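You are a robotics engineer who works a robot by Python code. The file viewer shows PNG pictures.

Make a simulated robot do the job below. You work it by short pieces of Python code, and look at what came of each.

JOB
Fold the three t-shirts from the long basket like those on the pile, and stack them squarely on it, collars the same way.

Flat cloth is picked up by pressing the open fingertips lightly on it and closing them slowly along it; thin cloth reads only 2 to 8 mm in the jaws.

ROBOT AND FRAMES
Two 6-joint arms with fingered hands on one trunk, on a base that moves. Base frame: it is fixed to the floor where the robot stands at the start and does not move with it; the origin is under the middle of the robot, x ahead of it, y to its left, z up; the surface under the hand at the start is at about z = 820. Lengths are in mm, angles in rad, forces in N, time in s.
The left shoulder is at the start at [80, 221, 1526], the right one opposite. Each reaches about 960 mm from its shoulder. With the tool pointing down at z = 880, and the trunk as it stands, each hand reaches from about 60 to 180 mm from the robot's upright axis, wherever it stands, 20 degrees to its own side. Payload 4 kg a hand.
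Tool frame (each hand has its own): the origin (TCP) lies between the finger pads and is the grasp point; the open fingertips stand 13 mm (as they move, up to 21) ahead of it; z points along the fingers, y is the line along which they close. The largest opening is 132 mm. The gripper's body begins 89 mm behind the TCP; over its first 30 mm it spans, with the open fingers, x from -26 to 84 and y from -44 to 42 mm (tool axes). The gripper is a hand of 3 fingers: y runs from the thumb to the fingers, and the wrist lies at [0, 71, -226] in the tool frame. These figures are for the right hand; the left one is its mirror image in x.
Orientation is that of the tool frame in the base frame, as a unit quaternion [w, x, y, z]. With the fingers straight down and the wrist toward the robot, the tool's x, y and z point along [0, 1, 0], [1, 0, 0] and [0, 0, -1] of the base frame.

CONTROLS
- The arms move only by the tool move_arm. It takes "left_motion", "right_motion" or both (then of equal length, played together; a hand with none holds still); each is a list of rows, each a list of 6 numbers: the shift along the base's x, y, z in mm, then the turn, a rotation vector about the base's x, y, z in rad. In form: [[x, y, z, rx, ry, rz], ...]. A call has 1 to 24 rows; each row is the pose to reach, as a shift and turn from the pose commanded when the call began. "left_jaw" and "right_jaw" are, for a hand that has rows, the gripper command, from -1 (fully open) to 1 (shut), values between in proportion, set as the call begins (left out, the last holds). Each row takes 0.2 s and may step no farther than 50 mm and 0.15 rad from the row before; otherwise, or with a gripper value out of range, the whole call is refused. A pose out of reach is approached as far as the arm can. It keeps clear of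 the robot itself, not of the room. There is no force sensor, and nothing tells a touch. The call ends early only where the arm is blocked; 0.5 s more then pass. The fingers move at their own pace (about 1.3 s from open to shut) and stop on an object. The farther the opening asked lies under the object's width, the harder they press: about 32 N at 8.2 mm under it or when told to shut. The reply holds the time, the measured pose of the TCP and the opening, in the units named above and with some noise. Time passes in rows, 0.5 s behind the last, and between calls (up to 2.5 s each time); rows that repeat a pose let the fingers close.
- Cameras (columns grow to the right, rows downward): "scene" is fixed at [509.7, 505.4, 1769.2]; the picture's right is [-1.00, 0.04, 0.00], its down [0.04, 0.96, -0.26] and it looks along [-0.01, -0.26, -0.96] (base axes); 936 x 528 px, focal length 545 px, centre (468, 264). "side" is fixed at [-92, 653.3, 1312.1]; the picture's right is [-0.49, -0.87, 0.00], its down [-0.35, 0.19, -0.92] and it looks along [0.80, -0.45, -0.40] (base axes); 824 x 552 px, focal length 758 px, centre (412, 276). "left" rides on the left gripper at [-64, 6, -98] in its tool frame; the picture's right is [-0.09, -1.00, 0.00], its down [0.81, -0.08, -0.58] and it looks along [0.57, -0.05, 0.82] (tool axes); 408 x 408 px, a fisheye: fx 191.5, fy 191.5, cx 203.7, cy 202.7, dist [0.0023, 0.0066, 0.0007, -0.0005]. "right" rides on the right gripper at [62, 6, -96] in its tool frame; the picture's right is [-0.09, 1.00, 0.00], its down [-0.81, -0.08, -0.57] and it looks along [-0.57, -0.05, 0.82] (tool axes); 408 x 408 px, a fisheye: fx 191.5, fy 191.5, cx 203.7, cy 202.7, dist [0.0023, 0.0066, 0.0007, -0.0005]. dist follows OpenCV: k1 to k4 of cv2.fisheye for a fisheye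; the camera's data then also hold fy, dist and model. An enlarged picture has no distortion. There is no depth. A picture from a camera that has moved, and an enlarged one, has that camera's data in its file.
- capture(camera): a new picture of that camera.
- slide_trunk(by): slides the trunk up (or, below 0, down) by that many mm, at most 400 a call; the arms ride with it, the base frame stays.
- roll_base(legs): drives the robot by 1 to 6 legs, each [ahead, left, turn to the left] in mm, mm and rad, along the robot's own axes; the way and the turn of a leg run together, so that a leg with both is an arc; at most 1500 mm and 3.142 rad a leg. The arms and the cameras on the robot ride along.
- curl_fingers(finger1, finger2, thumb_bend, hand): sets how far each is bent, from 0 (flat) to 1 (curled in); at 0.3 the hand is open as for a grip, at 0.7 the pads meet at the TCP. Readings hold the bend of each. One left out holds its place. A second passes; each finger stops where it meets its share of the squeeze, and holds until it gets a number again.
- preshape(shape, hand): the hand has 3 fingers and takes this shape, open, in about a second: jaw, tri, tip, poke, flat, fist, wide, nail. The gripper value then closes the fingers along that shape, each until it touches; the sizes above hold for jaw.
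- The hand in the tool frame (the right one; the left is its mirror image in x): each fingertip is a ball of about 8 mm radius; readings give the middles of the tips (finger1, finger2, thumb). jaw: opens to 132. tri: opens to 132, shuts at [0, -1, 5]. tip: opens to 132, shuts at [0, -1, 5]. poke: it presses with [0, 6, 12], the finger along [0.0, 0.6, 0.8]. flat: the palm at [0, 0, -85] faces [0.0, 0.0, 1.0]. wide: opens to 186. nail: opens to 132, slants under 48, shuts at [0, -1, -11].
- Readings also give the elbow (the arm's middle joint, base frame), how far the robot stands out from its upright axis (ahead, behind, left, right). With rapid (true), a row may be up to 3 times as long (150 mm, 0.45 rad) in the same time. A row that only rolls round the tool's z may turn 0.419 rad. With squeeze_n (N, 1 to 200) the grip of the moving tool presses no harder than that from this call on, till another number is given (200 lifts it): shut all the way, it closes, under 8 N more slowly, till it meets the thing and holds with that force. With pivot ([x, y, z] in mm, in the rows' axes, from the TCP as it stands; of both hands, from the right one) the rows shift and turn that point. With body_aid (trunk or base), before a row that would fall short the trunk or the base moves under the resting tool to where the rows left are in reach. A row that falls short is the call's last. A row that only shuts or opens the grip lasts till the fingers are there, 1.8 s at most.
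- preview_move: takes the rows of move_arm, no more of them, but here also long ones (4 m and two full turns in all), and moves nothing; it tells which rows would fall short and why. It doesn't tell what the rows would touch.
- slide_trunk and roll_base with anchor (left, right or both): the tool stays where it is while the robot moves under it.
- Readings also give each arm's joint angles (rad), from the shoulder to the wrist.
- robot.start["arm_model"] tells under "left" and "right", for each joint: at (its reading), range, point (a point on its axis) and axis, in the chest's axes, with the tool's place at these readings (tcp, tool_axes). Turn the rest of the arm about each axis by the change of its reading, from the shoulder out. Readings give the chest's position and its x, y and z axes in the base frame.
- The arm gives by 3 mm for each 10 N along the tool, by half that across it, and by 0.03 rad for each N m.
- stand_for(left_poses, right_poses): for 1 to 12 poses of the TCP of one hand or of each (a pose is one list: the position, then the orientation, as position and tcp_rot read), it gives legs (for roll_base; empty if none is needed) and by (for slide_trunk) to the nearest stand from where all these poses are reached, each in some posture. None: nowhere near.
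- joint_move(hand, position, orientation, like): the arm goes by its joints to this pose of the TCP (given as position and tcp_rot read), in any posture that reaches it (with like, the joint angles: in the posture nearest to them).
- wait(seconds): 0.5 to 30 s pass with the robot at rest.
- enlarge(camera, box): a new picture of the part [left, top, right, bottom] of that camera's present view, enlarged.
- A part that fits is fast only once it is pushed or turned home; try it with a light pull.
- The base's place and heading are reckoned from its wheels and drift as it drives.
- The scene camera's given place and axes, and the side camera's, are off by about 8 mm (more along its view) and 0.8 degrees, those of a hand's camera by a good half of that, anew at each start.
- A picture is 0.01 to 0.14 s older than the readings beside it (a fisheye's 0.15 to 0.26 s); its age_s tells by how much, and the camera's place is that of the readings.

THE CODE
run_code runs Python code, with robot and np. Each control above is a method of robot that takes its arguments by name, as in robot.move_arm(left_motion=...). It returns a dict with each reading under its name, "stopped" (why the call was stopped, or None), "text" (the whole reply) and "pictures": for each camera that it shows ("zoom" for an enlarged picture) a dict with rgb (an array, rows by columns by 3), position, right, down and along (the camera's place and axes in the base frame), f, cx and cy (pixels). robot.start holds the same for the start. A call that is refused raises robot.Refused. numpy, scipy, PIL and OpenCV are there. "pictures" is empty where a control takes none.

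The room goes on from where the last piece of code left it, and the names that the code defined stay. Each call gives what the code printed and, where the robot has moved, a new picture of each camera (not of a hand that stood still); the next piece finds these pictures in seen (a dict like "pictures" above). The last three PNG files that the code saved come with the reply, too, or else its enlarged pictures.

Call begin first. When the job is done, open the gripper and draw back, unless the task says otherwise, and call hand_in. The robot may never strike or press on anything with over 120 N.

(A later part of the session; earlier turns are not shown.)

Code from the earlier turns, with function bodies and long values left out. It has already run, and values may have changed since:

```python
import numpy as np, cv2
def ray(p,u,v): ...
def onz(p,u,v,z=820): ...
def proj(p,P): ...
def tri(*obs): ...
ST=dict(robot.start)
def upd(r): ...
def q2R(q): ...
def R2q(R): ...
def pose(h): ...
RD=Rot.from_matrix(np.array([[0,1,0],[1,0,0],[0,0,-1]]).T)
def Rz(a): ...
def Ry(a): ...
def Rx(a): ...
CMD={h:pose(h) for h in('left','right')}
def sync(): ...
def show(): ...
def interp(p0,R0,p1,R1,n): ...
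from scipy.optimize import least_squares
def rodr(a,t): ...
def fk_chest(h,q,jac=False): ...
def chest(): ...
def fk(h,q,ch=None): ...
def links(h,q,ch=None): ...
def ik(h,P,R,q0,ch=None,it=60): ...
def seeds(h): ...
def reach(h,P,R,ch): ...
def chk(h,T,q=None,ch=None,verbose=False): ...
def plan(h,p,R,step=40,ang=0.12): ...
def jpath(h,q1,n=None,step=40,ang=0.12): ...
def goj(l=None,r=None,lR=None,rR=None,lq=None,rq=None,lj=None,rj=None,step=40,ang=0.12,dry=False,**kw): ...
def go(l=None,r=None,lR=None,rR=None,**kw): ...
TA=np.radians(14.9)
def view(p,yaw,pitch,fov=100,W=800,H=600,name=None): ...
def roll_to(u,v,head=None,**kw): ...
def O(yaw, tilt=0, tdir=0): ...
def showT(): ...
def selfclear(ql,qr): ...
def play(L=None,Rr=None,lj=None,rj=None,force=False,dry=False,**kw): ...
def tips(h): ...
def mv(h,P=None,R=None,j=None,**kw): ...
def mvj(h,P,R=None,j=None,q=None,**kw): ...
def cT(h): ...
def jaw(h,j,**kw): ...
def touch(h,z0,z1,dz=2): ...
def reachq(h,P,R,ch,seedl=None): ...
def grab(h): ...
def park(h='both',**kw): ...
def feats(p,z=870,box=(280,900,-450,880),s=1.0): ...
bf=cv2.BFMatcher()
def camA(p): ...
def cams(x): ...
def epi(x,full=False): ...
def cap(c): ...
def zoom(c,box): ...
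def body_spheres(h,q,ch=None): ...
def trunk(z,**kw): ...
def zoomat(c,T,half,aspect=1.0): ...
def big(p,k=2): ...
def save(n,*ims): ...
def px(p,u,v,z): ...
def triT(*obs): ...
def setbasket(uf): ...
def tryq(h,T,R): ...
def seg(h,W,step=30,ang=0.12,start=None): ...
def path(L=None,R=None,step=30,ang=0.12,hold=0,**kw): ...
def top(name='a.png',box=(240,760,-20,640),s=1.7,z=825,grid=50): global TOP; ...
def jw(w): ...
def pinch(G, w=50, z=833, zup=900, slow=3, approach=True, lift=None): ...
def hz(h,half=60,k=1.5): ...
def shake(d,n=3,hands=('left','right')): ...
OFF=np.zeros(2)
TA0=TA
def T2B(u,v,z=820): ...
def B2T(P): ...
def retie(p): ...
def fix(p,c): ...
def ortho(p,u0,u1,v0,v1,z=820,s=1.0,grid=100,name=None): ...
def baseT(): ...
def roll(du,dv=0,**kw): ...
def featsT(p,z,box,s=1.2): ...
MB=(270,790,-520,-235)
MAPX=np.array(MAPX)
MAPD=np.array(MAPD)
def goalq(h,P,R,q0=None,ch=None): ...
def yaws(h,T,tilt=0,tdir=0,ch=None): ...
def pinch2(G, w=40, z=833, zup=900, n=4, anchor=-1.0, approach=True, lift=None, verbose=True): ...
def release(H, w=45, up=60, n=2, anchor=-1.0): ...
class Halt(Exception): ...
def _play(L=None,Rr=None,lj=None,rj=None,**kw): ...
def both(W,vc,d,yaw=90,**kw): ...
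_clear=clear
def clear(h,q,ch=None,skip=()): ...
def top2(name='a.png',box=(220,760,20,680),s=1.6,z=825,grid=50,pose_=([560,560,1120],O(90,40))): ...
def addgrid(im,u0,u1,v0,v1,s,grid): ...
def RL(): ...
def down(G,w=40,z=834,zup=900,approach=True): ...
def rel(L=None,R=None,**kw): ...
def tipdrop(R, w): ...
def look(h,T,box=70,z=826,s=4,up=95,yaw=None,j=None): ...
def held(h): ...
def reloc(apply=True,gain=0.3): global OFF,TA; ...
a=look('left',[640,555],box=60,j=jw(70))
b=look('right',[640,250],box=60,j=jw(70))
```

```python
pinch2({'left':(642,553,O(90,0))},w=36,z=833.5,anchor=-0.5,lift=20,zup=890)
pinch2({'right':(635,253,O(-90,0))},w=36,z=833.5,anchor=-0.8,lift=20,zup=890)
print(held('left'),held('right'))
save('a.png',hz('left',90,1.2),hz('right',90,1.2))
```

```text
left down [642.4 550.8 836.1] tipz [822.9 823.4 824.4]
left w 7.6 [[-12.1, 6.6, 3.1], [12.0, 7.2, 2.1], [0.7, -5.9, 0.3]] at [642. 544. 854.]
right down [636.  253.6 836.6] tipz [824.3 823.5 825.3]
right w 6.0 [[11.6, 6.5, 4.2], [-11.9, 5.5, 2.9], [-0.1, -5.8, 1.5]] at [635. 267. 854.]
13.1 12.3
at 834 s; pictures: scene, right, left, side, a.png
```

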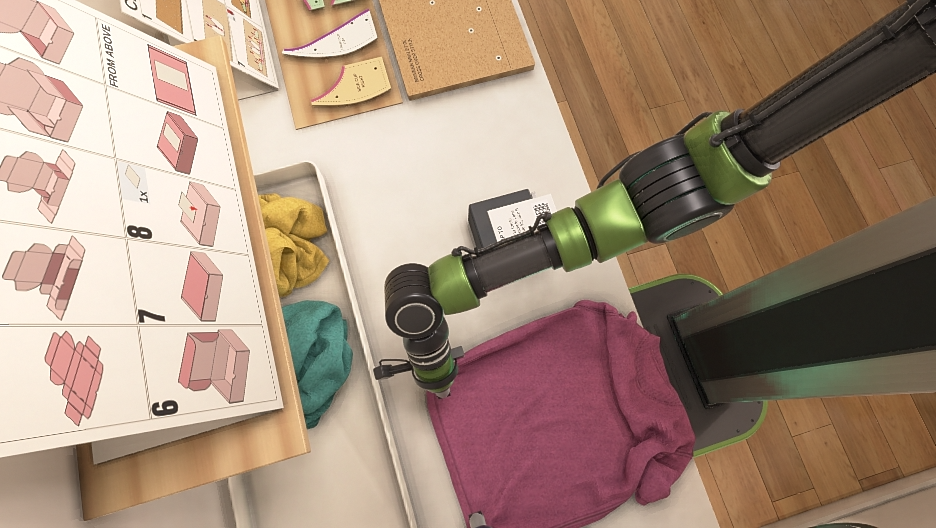

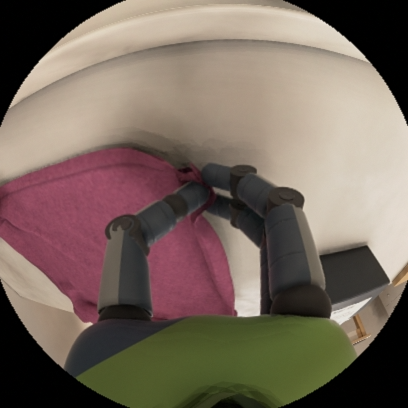

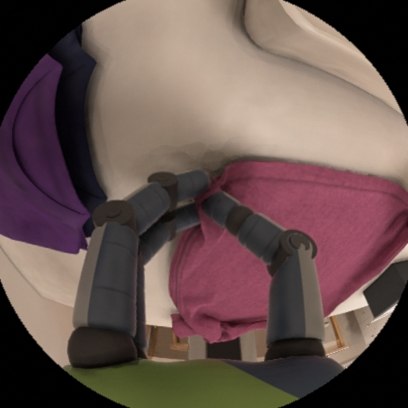

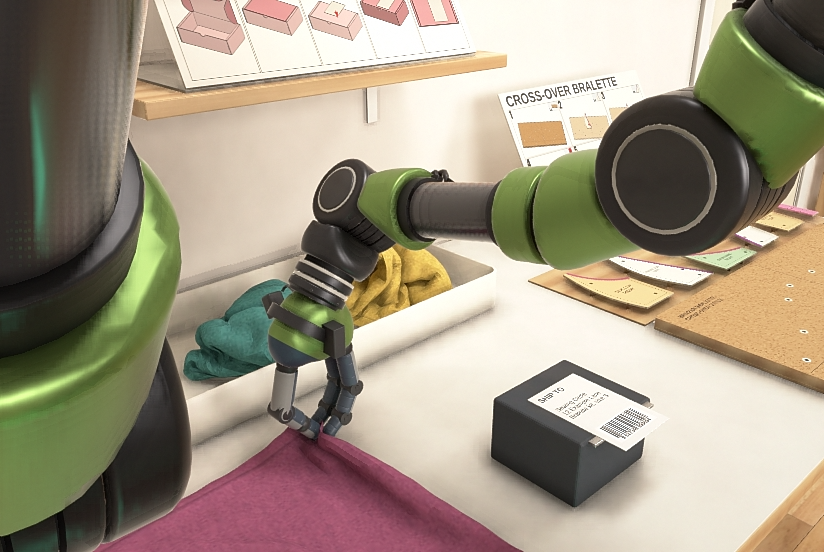

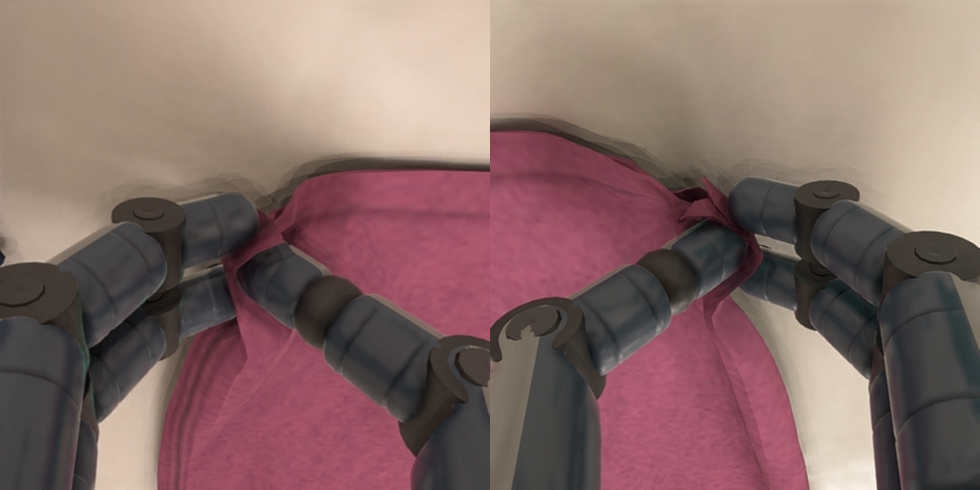

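```python
trunk(1580,anchor='both')
both([(630,930,15)],410,290,step=25)
both([(610,1150,48),(610,1380,80)],420,298,step=30,hold=2)
shake([0,0,-100],2);upd(robot.wait(seconds=1));print(held('left'),held('right'))
roll(-395);showT()
both([(200,1280,68),(195,1000,32),(200,875,20)],420,298,step=35,hold=3)
a1=cap('left')['rgb'];a2=cap('right')['rgb']
roll(200);p1=cap('scene')
roll(200);showT()
save('a.png',a1,a2)
```

```text
13.1 10.7
left T [220.7, 569.4, 1382.8] w 7.7 j [0.05, -0.07, 0.0, 2.48, 0.82, -1.18, 1.16]
right T [217.2, 276.6, 1381.1] w 5.9 j [-0.08, -0.08, 0.0, 2.48, 0.72, -1.12, 1.22]
baseT [-348.8  410.7] 0.247 chestz 1570.4 t 848.3
left T [601.2, 566.0, 873.5] w 7.3 j [0.04, 0.08, 0.0, 1.26, 0.79, -1.17, 1.15]
right T [600.6, 269.4, 872.5] w 5.9 j [-0.04, 0.09, 0.0, 1.25, 0.78, -1.12, 1.21]
baseT [ 46.9 407.1] 0.246 chestz 1569.9 t 858.3
at 858 s; pictures: scene, right, left, side, a.png
```

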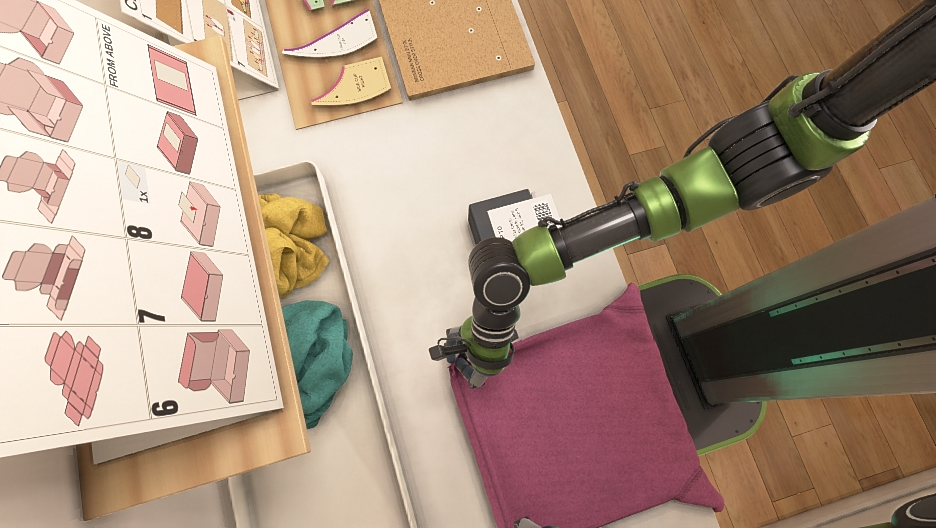

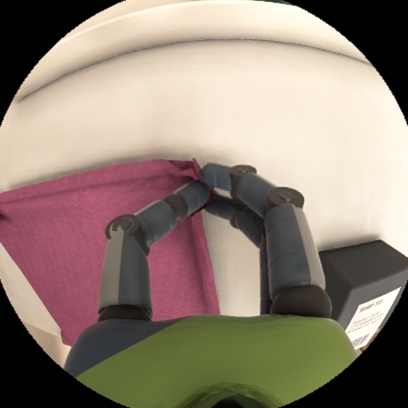

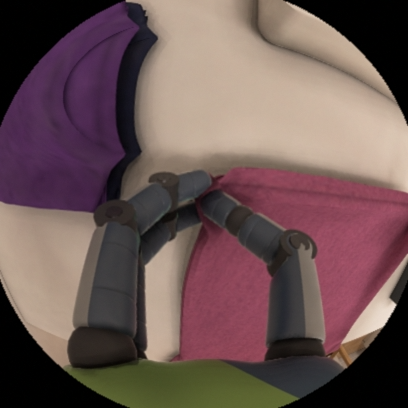

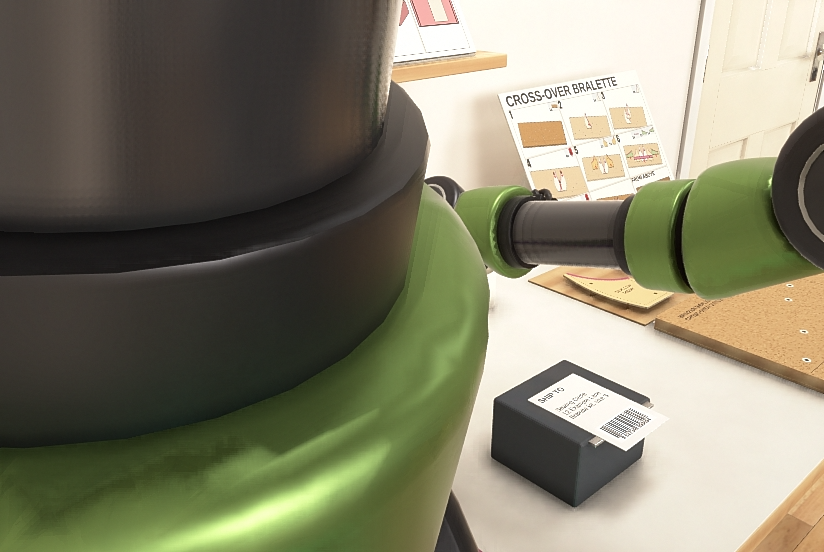

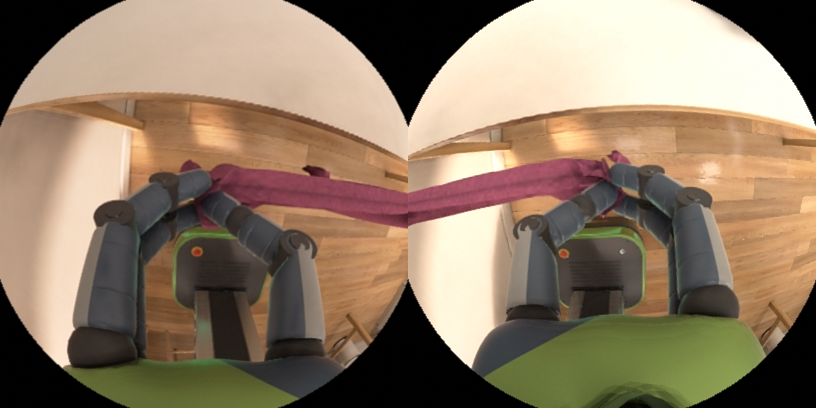

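```python
both([(660,862,24),(706,846,26)],418,300,step=10)
release(['left','right'],w=36,up=15,anchor=0)
path(L=[([690,560,930],),([600,560,1020],O(90,35))],R=[([690,268,930],),([600,240,1020],O(-90,35))],step=30)
jaw('left',-1);jaw('right',-1)
RL();park()
top2(box=(210,770,120,740),pose_=([560,620,1120],O(90,40)))
```

```text
clearance (11, 'tip', 'bk_f', 'right', 11) self (207, 'palm', 'palm', 0) margin 0.52
clearance (11, 'tip', 'bk_f', 'right', 0) self (210, 'palm', 'palm', 0) margin 0.50
clearance (11, 'tip', 'bk_f', 'right', 0) self (210, 'palm', 'palm', 0) margin 0.50
clearance (11, 'tip', 'bk_f', 'right', 0) self (210, 'palm', 'palm', 0) margin 0.65
reloc [2.314, 2.312, -0.012] inl 31
at 880 s; pictures: scene, right, left, side, a.png
```

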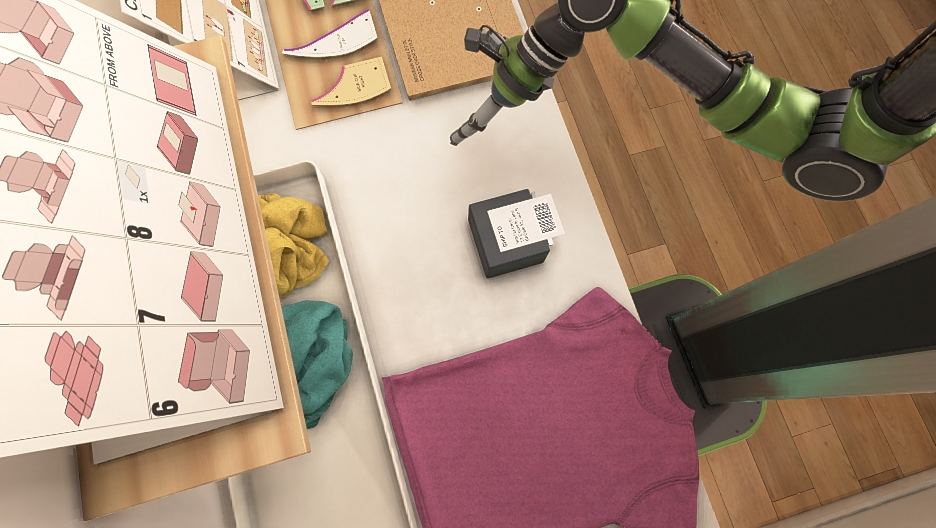

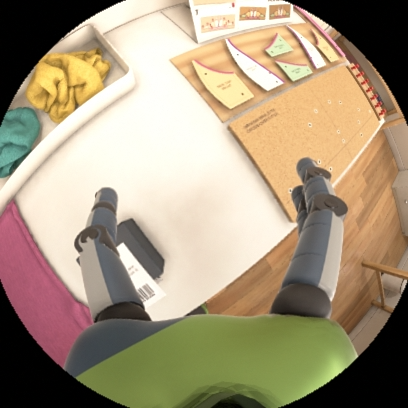

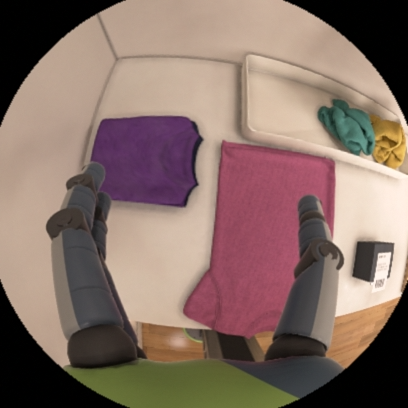

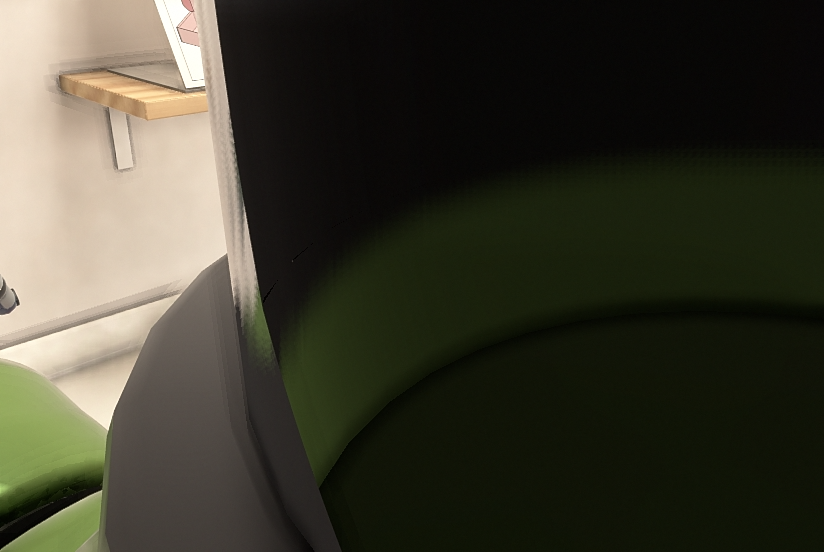

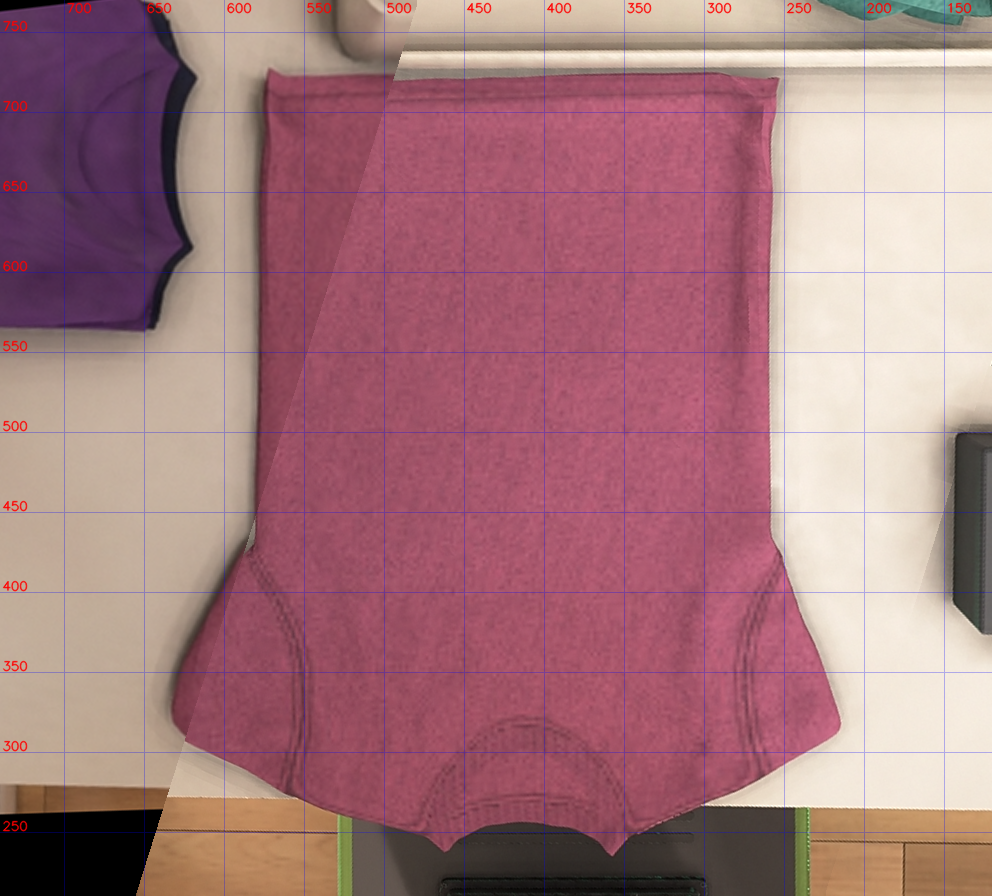

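```python
trunk(1500)
def O2(yaw,roll=0,tilt=0):
    # roll>0: the fingers point to the left; tilt>0: they point to the back of the table
    return Rz(np.degrees(TA))*Ry(-tilt)*Rx(roll)*Rz(yaw)*RD
def tq(L=None,R=None,ch=None):
    Q={}
    for h,a in(('left',L),('right',R)):
        if a is None: continue
        q,e,m=goalq(h,T2B(*a[0]),a[1],ch=ch);Q[h]=q;print(' ',h,a[0],'e%.3f m%.2f'%(e,m),np.round(q,2).tolist(),_clear(h,q,ch),end='')
    print(' self',selfclear(Q['left'],Q['right']) if len(Q)==2 else '')
tq(([325,238,834],O2(90)),([695,268,835],O2(-90,0,5)))
tq(([325,320,900],O2(90,-15)),([695,320,875],O2(-90,-20,10)))
tq(([325,392,852],O2(90,-30)),([695,355,856],O2(-90,-45,12)))
tq(([325,238,834],O2(60)),([695,268,835],O2(-90,0,5)))
tq(([325,392,852],O2(60,-20)),([695,355,856],O2(-90,-45,12)))
```

```text
left [325, 238, 834] e0.000 m0.61 [-0.98, -0.0, 0.0, 1.5, 0.46, -0.93, 2.39] (34, 'knuckle', 'printer')  right [695, 268, 835] e0.001 m0.51 [-0.04, 0.64, 0.0, 0.55, 0.76, -1.2, 1.28] (18, 'fing', 'bk_f') self (60, 'wrist', 'elbow')
  left [325, 320, 900] e0.000 m0.68 [-0.7, -0.3, 0.0, 1.89, 0.82, -1.03, 2.04] (105, 'tip', 'printer')  right [695, 320, 875] e0.000 m0.84 [-0.28, 0.54, 0.0, 0.87, 0.31, -1.17, 1.73] (19, 'tip', 'bk_f') self (72, 'flange', 'fore')
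  left [325, 392, 852] e0.000 m0.76 [-0.26, -0.39, 0.0, 1.69, 1.29, -1.24, 1.4] (60, 'fing', 'table')  right [695, 355, 856] e0.094 m0.40 [-0.49, 0.73, 0.0, 0.43, -0.19, -1.03, 2.15] (36, 'tip', 'bk_f') self (151, 'flange', 'fore')
  left [325, 238, 834] e0.001 m0.76 [-0.92, 0.07, 0.0, 1.41, 0.68, -1.24, 1.83] (50, 'fing', 'table')  right [695, 268, 835] e0.001 m0.51 [-0.04, 0.64, 0.0, 0.55, 0.76, -1.2, 1.28] (18, 'fing', 'bk_f') self (43, 'wrist', 'fore')
  left [325, 392, 852] e0.000 m0.50 [-0.37, -0.3, 0.0, 1.72, 1.02, -1.51, 1.24] (64, 'fing', 'table')  right [695, 355, 856] e0.094 m0.40 [-0.49, 0.73, 0.0, 0.43, -0.19, -1.03, 2.15] (36, 'tip', 'bk_f') self (102, 'wrist', 'fore')
at 882 s; pictures: scene, right, left, side
```

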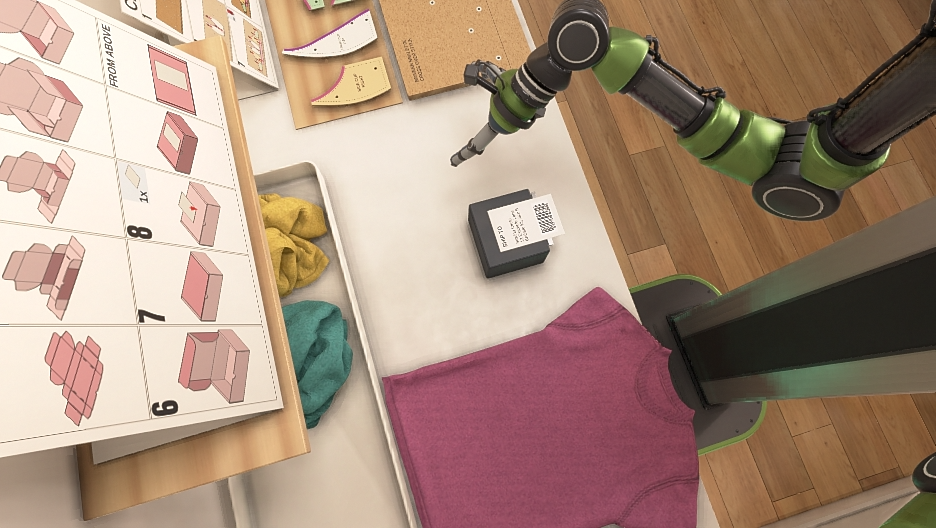

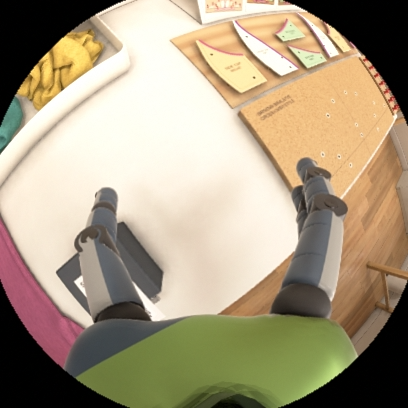

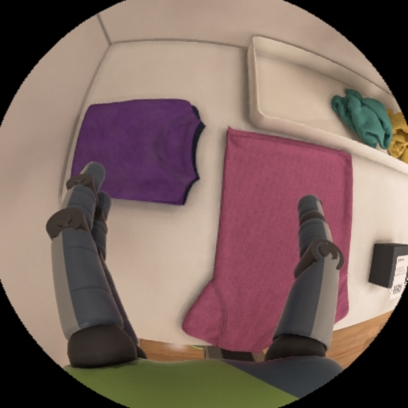

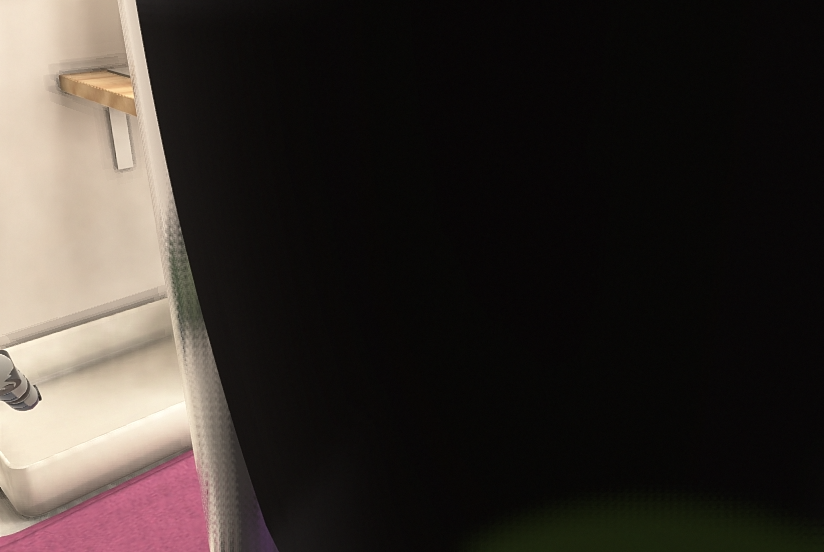

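```python
path(L=[([520,560,1010],O(90,25))],R=[([540,150,1010],O(-90,25))],step=45)
trunk(1465,anchor='both')
tq(([332,375,848],O2(90,-25)),([695,355,856],O2(-90,-45,22)))
pinch2({'right':(696,269,O2(-90,0,5))},w=30,z=834,anchor=-1,lift=6,zup=905)
pinch2({'left':(332,240,O2(90))},w=36,z=834.5,anchor=1,lift=6,zup=905)
print(held('left'),held('right'))
save('a.png',hz('left',90,1.2),hz('right',90,1.2))
```

```text
left [332, 375, 848] e0.000 m0.74 [-0.39, -0.38, 0.0, 1.82, 1.15, -1.16, 1.62] (58, 'fing', 'table')  right [695, 355, 856] e0.000 m0.54 [-0.52, 0.67, 0.0, 0.58, -0.32, -0.98, 2.25] (9, 'tip', 'bk_f') self (88, 'flange', 'fore')
right down [696.6 269.4 836. ] tipz [823.9 821.8 823.3]
right w 4.7 [[12.0, 5.8, 3.1], [-12.3, 6.8, 2.6], [0.4, -6.3, 1.5]] at [696. 284. 840.]
clearance (34, 'tip', 'printer', 'left', 9) self (-26, 'wrist', 'elbow', 9) margin 0.42
Traceback (most recent call last):
  File "code90", line 6, in <module>
    pinch2({'left':(332,240,O2(90))},w=36,z=834.5,anchor=1,lift=6,zup=905)
    ~~~~~~^^^^^^^^^^^^^^^^^^^^^^^^^^^^^^^^^^^^^^^^^^^^^^^^^^^^^^^^^^^^^^^^
  File "code47", line 9, in pinch2
    goj(step=45,ang=0.14,**a)
    ~~~^^^^^^^^^^^^^^^^^^^^^^
  File "code7", line 15, in goj
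    return play(T.get('left'),T.get('right'),lj,rj,**kw)
  File "code16", line 34, in play
    if (w[0]<0 or sw[0]<-15) and not force: raise Exception('collision')
                                            ^^^^^^^^^^^^^^^^^^^^^^^^^^^^
Exception: collision
at 895 s; pictures: scene, right, left, side
```

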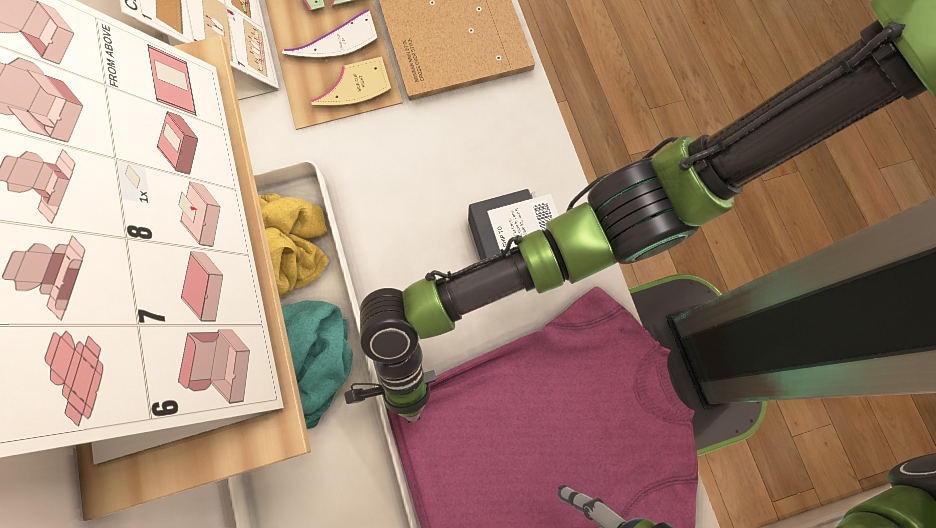

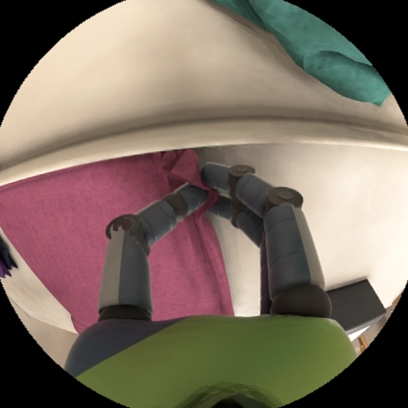

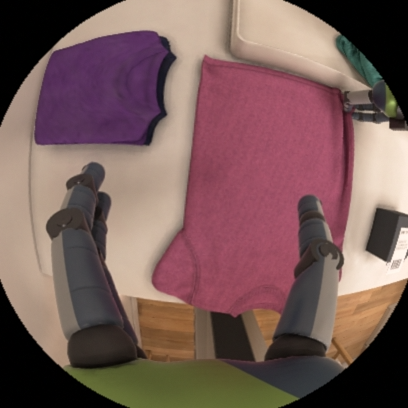

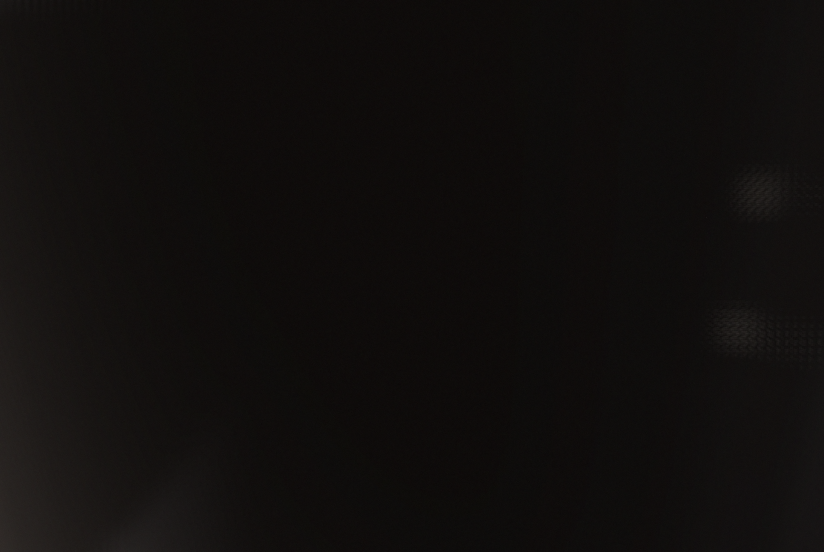

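```python
trunk(1490,anchor='right')
Rr=(cT('right').round().tolist(),CMD['right'][1])
for yaw in(90,105):
    tq(([332,240,853],O2(yaw)),Rr)
tq(([332,315,890],O2(100,-15)),([696,318,868],O2(-90,-18,12)))
tq(([332,375,848],O2(95,-25)),([693,355,856],O2(-90,-45,26)))
mvj('left',[335,400,890],O2(100),j=jw(36))
mv('left',[332,240,856],O2(100))
pinch2({'left':(332,240,O2(100))},w=36,z=834.5,anchor=1,lift=6,approach=False)
print(held('left'),held('right'))
save('a.png',hz('left',90,1.2),hz('right',90,1.2))
```

```text
left [332, 240, 853] e0.000 m0.58 [-0.97, -0.01, 0.0, 1.59, 0.44, -1.02, 2.42] (31, 'tip', 'printer')  right [697.0, 286.0, 841.0] e0.000 m0.64 [-0.07, 0.6, 0.0, 0.67, 0.74, -1.24, 1.37] (18, 'knuckle', 'bk_f') self (23, 'wrist', 'elbow')
  left [332, 240, 853] e0.000 m0.23 [-1.01, -0.03, 0.0, 1.62, 0.24, -0.92, 2.77] (19, 'tip', 'printer')  right [697.0, 286.0, 841.0] e0.000 m0.64 [-0.07, 0.6, 0.0, 0.67, 0.74, -1.24, 1.37] (18, 'knuckle', 'bk_f') self (26, 'wrist', 'elbow')
  left [332, 315, 890] e0.000 m0.67 [-0.73, -0.3, 0.0, 1.89, 0.73, -0.91, 2.25] (93, 'tip', 'printer')  right [696, 318, 868] e0.000 m0.83 [-0.26, 0.49, 0.0, 0.96, 0.34, -1.18, 1.7] (22, 'tip', 'bk_f') self (63, 'flange', 'fore')
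  left [332, 375, 848] e0.000 m0.77 [-0.4, -0.38, 0.0, 1.76, 1.18, -1.07, 1.62] (58, 'fing', 'table')  right [693, 355, 856] e0.000 m0.44 [-0.54, 0.68, 0.0, 0.47, -0.41, -0.84, 2.35] (19, 'knuckle', 'bk_f') self (96, 'flange', 'fore')
left down [335.2 239.  836.5] tipz [824.  823.3 824.8]
left w 7.7 [[-11.7, 6.5, 2.8], [12.0, 5.8, 2.6], [-0.2, -6.7, 1.3]] at [329. 258. 840.]
13.2 13.1
at 907 s; pictures: scene, left, side, a.png
```

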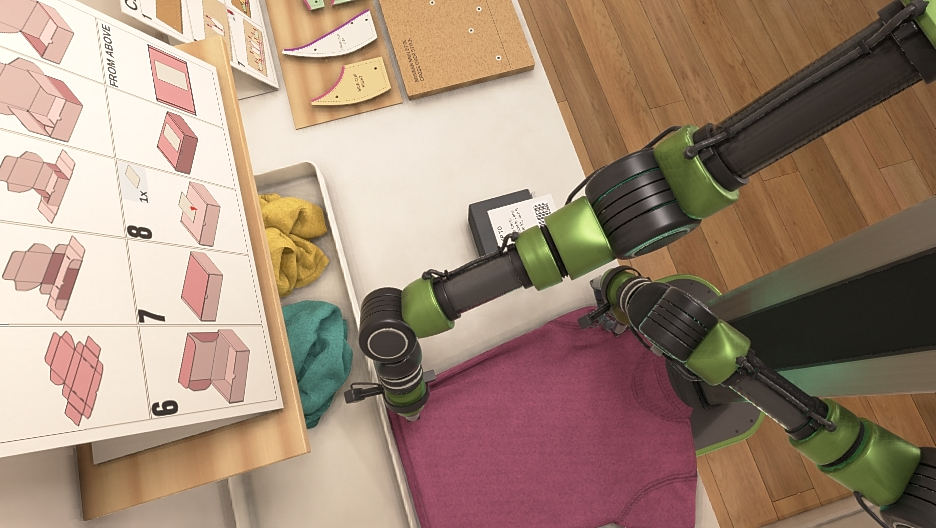

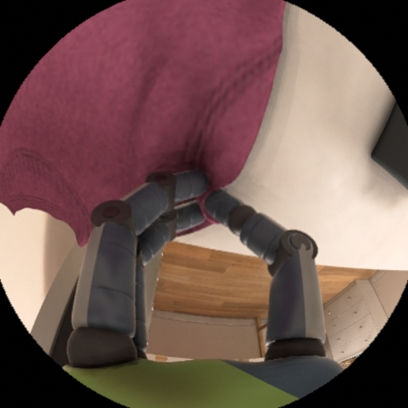

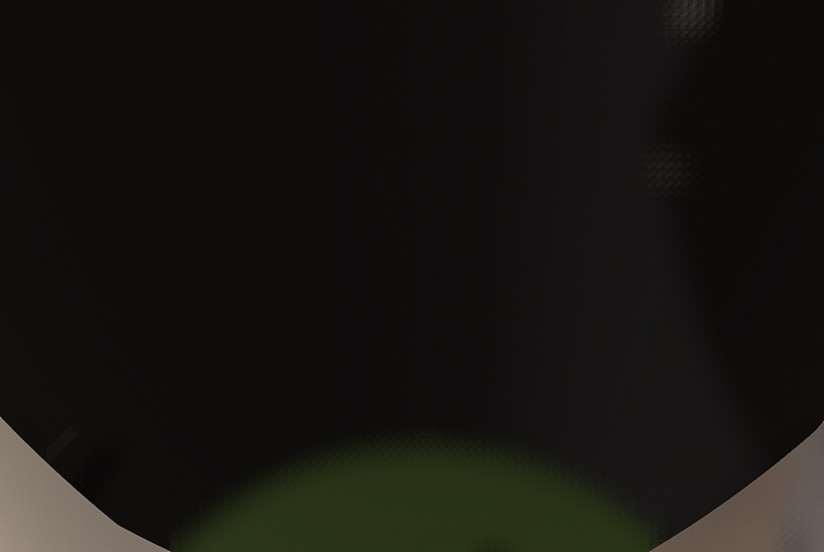

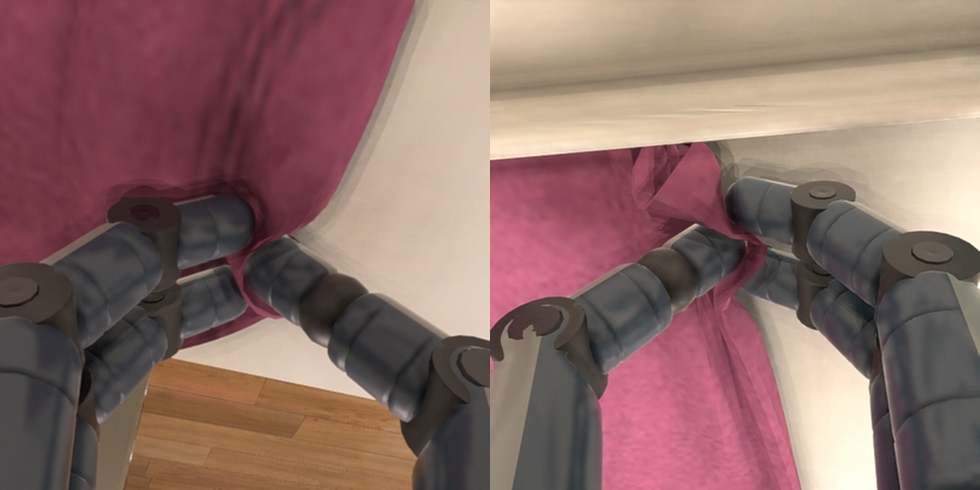

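```python
path(L=[([330,275,872],O2(100,-8)),([331,315,890],O2(100,-15)),([332,352,877],O2(98,-20)),([332,374,850],O2(95,-25))],
     R=[([696,297,860],O2(-90,-8,8)),([696,320,872],O2(-90,-20,13)),([695,343,866],O2(-90,-35,21)),([693,354,856],O2(-90,-45,26))],step=10)
top(box=(230,750,180,520),s=2,grid=20);
```

```text
at 912 s; pictures: scene, right, left, side, a.png
```

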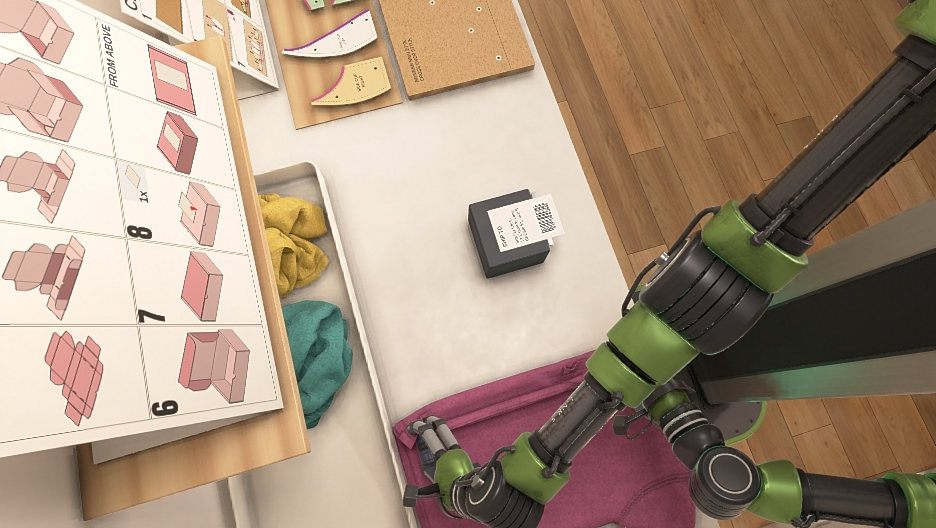

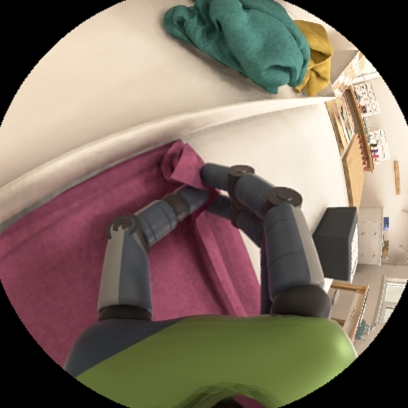

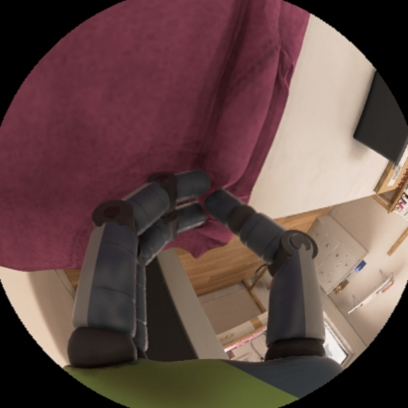

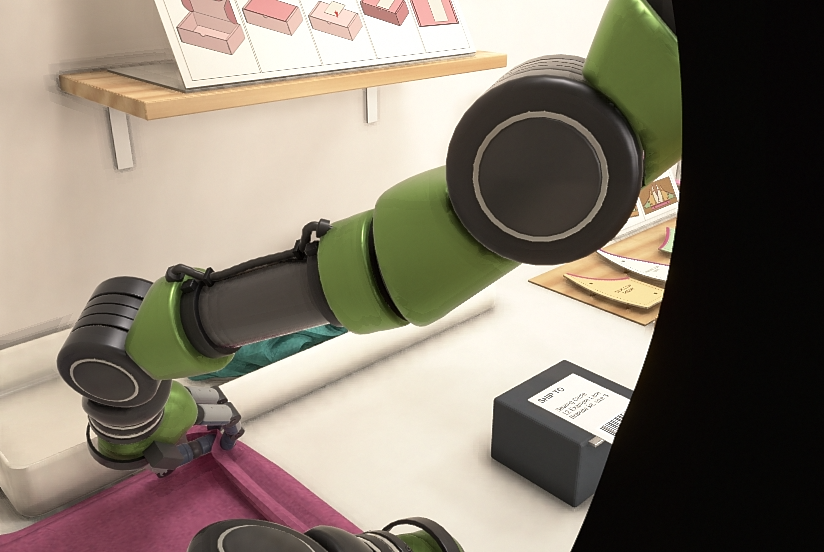

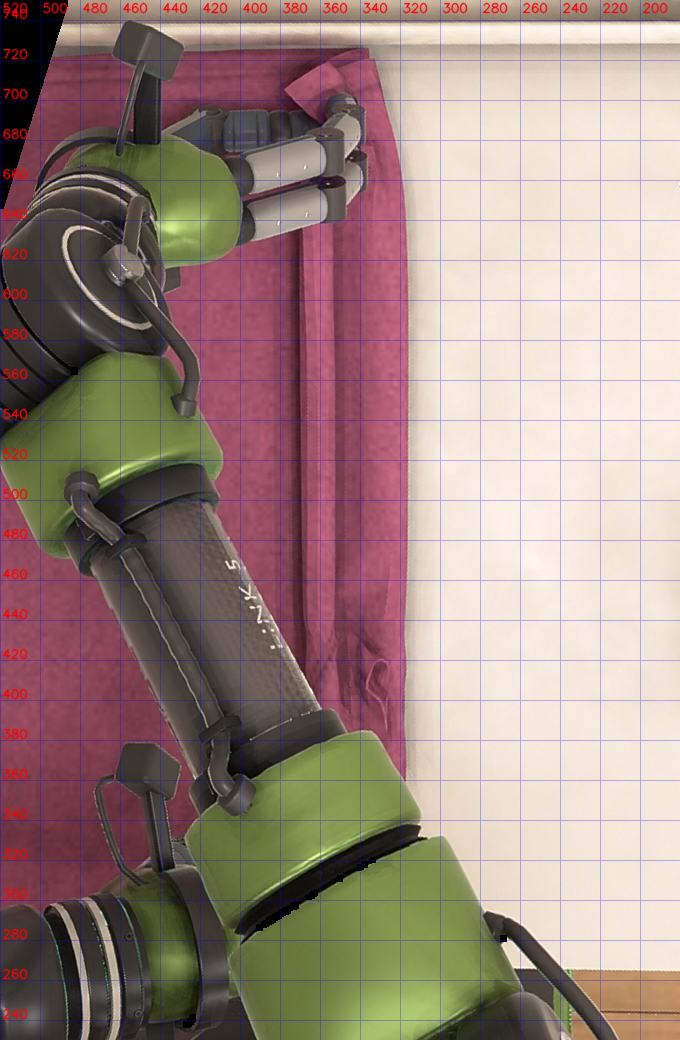

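```python
path(R=[([693,346,855],O2(-90,-45,26))],step=8)
upd(robot.move_arm(left_motion=[[0]*6],right_motion=[[0]*6],left_jaw=jw(26),right_jaw=jw(26)))
path(L=[([332,400,885],),([350,470,940],O2(92,-10,5))],R=[([686,378,878],),([660,400,930],O2(-90,-30,25))],step=12)
path(L=[([450,600,1000],O2(90,0,25))],R=[([600,250,1000],O2(-90,0,30))],step=45)
trunk(1560);park()
top2(box=(210,770,240,740),s=1.7,grid=20,pose_=([560,660,1120],O(90,40)))
```

```text
at 924 s; pictures: scene, right, left, side, a.png
```

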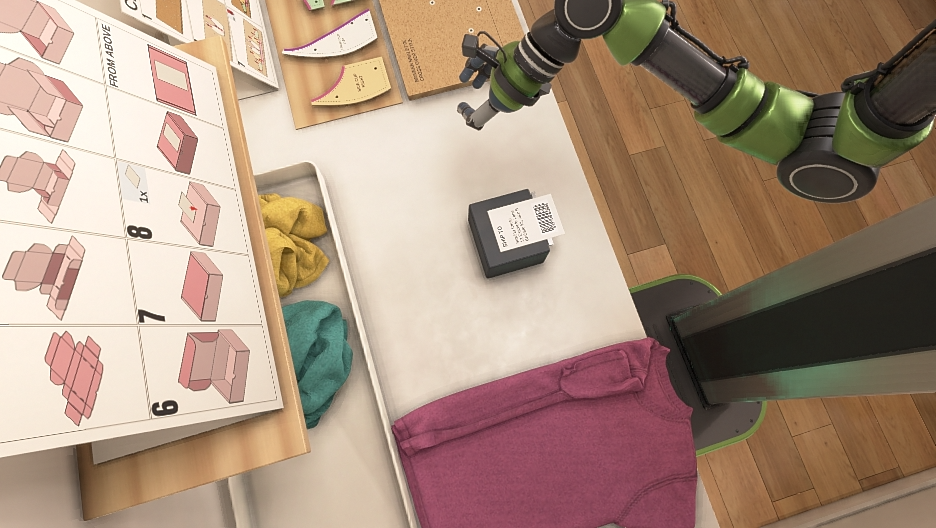

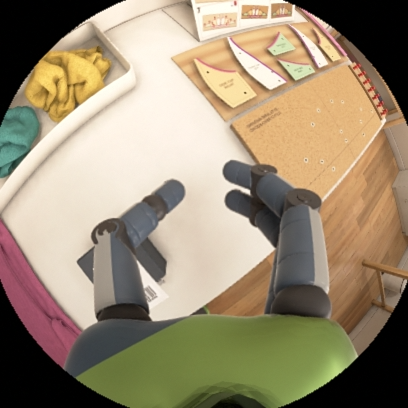

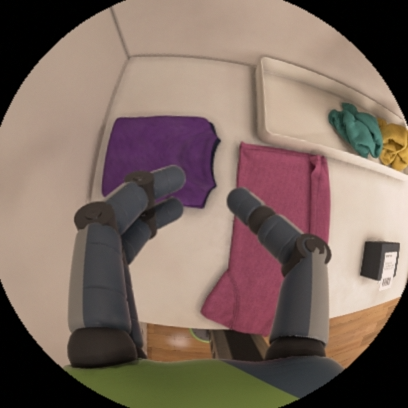

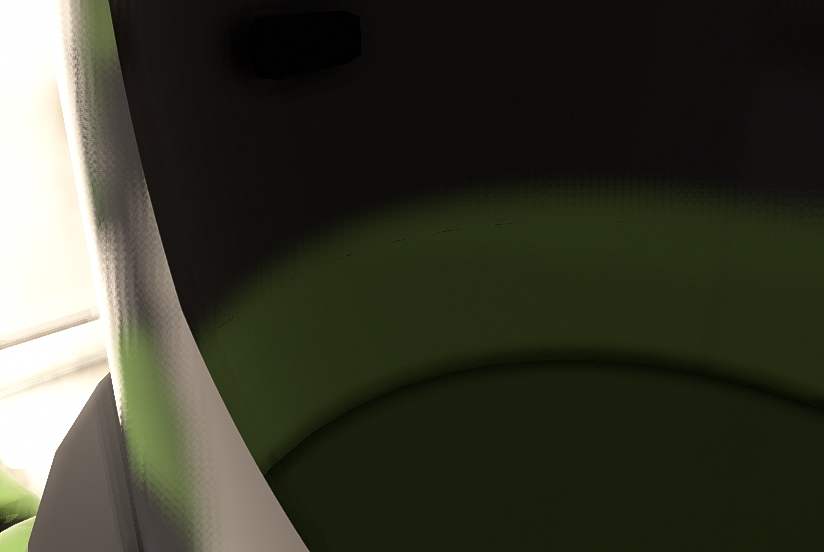

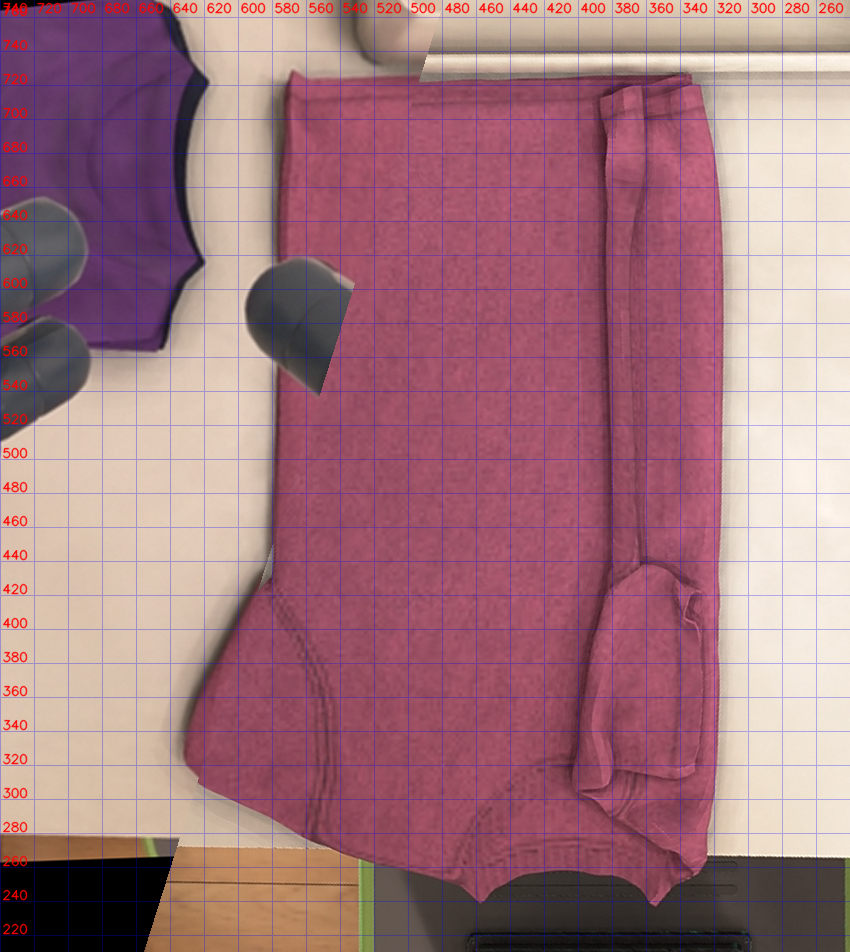

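```python
path(L=[([560,600,1030],O2(90,0,25))],step=45)
mvj('right',[450,250,1020],O2(-90,0,20))
trunk(1490,anchor='both')
pinch2({'left':(696,561,O2(90,0,5))},w=30,z=834,anchor=-1,lift=6,zup=905)
mvj('right',[335,440,895],O2(-100),j=jw(36))
mv('right',[332,606,858],O2(-98))
pinch2({'right':(332,606,O2(-98))},w=36,z=834.5,anchor=1,lift=6,approach=False)
print(held('left'),held('right'))
save('a.png',hz('left',90,1.2),hz('right',90,1.2))
```

```text
left down [696.5 559.5 836. ] tipz [823.4 821.3 823.7]
left w 7.9 [[-12.4, 6.4, 2.9], [11.9, 7.3, 3.1], [0.8, -6.0, -0.3]] at [696. 546. 840.]
clearance (74, 'fing', 'table', 'right', 4) self (-1, 'elbow', 'wrist', 4) margin 0.34
clearance (69, 'fing', 'table', 'right', 0) self (3, 'elbow', 'wrist', 0) margin 0.35
clearance (51, 'fing', 'table', 'right', 2) self (9, 'elbow', 'wrist', 0) margin 0.35
right down [333.2 606.5 837.1] tipz [823.7 823.2 825.2]
right w 10.0 [[12.7, 8.2, 2.7], [-11.2, 6.7, 2.1], [-0.7, -6.2, -0.2]] at [329. 588. 840.]
13.3 14.4
at 949 s; pictures: scene, right, left, side, a.png
```

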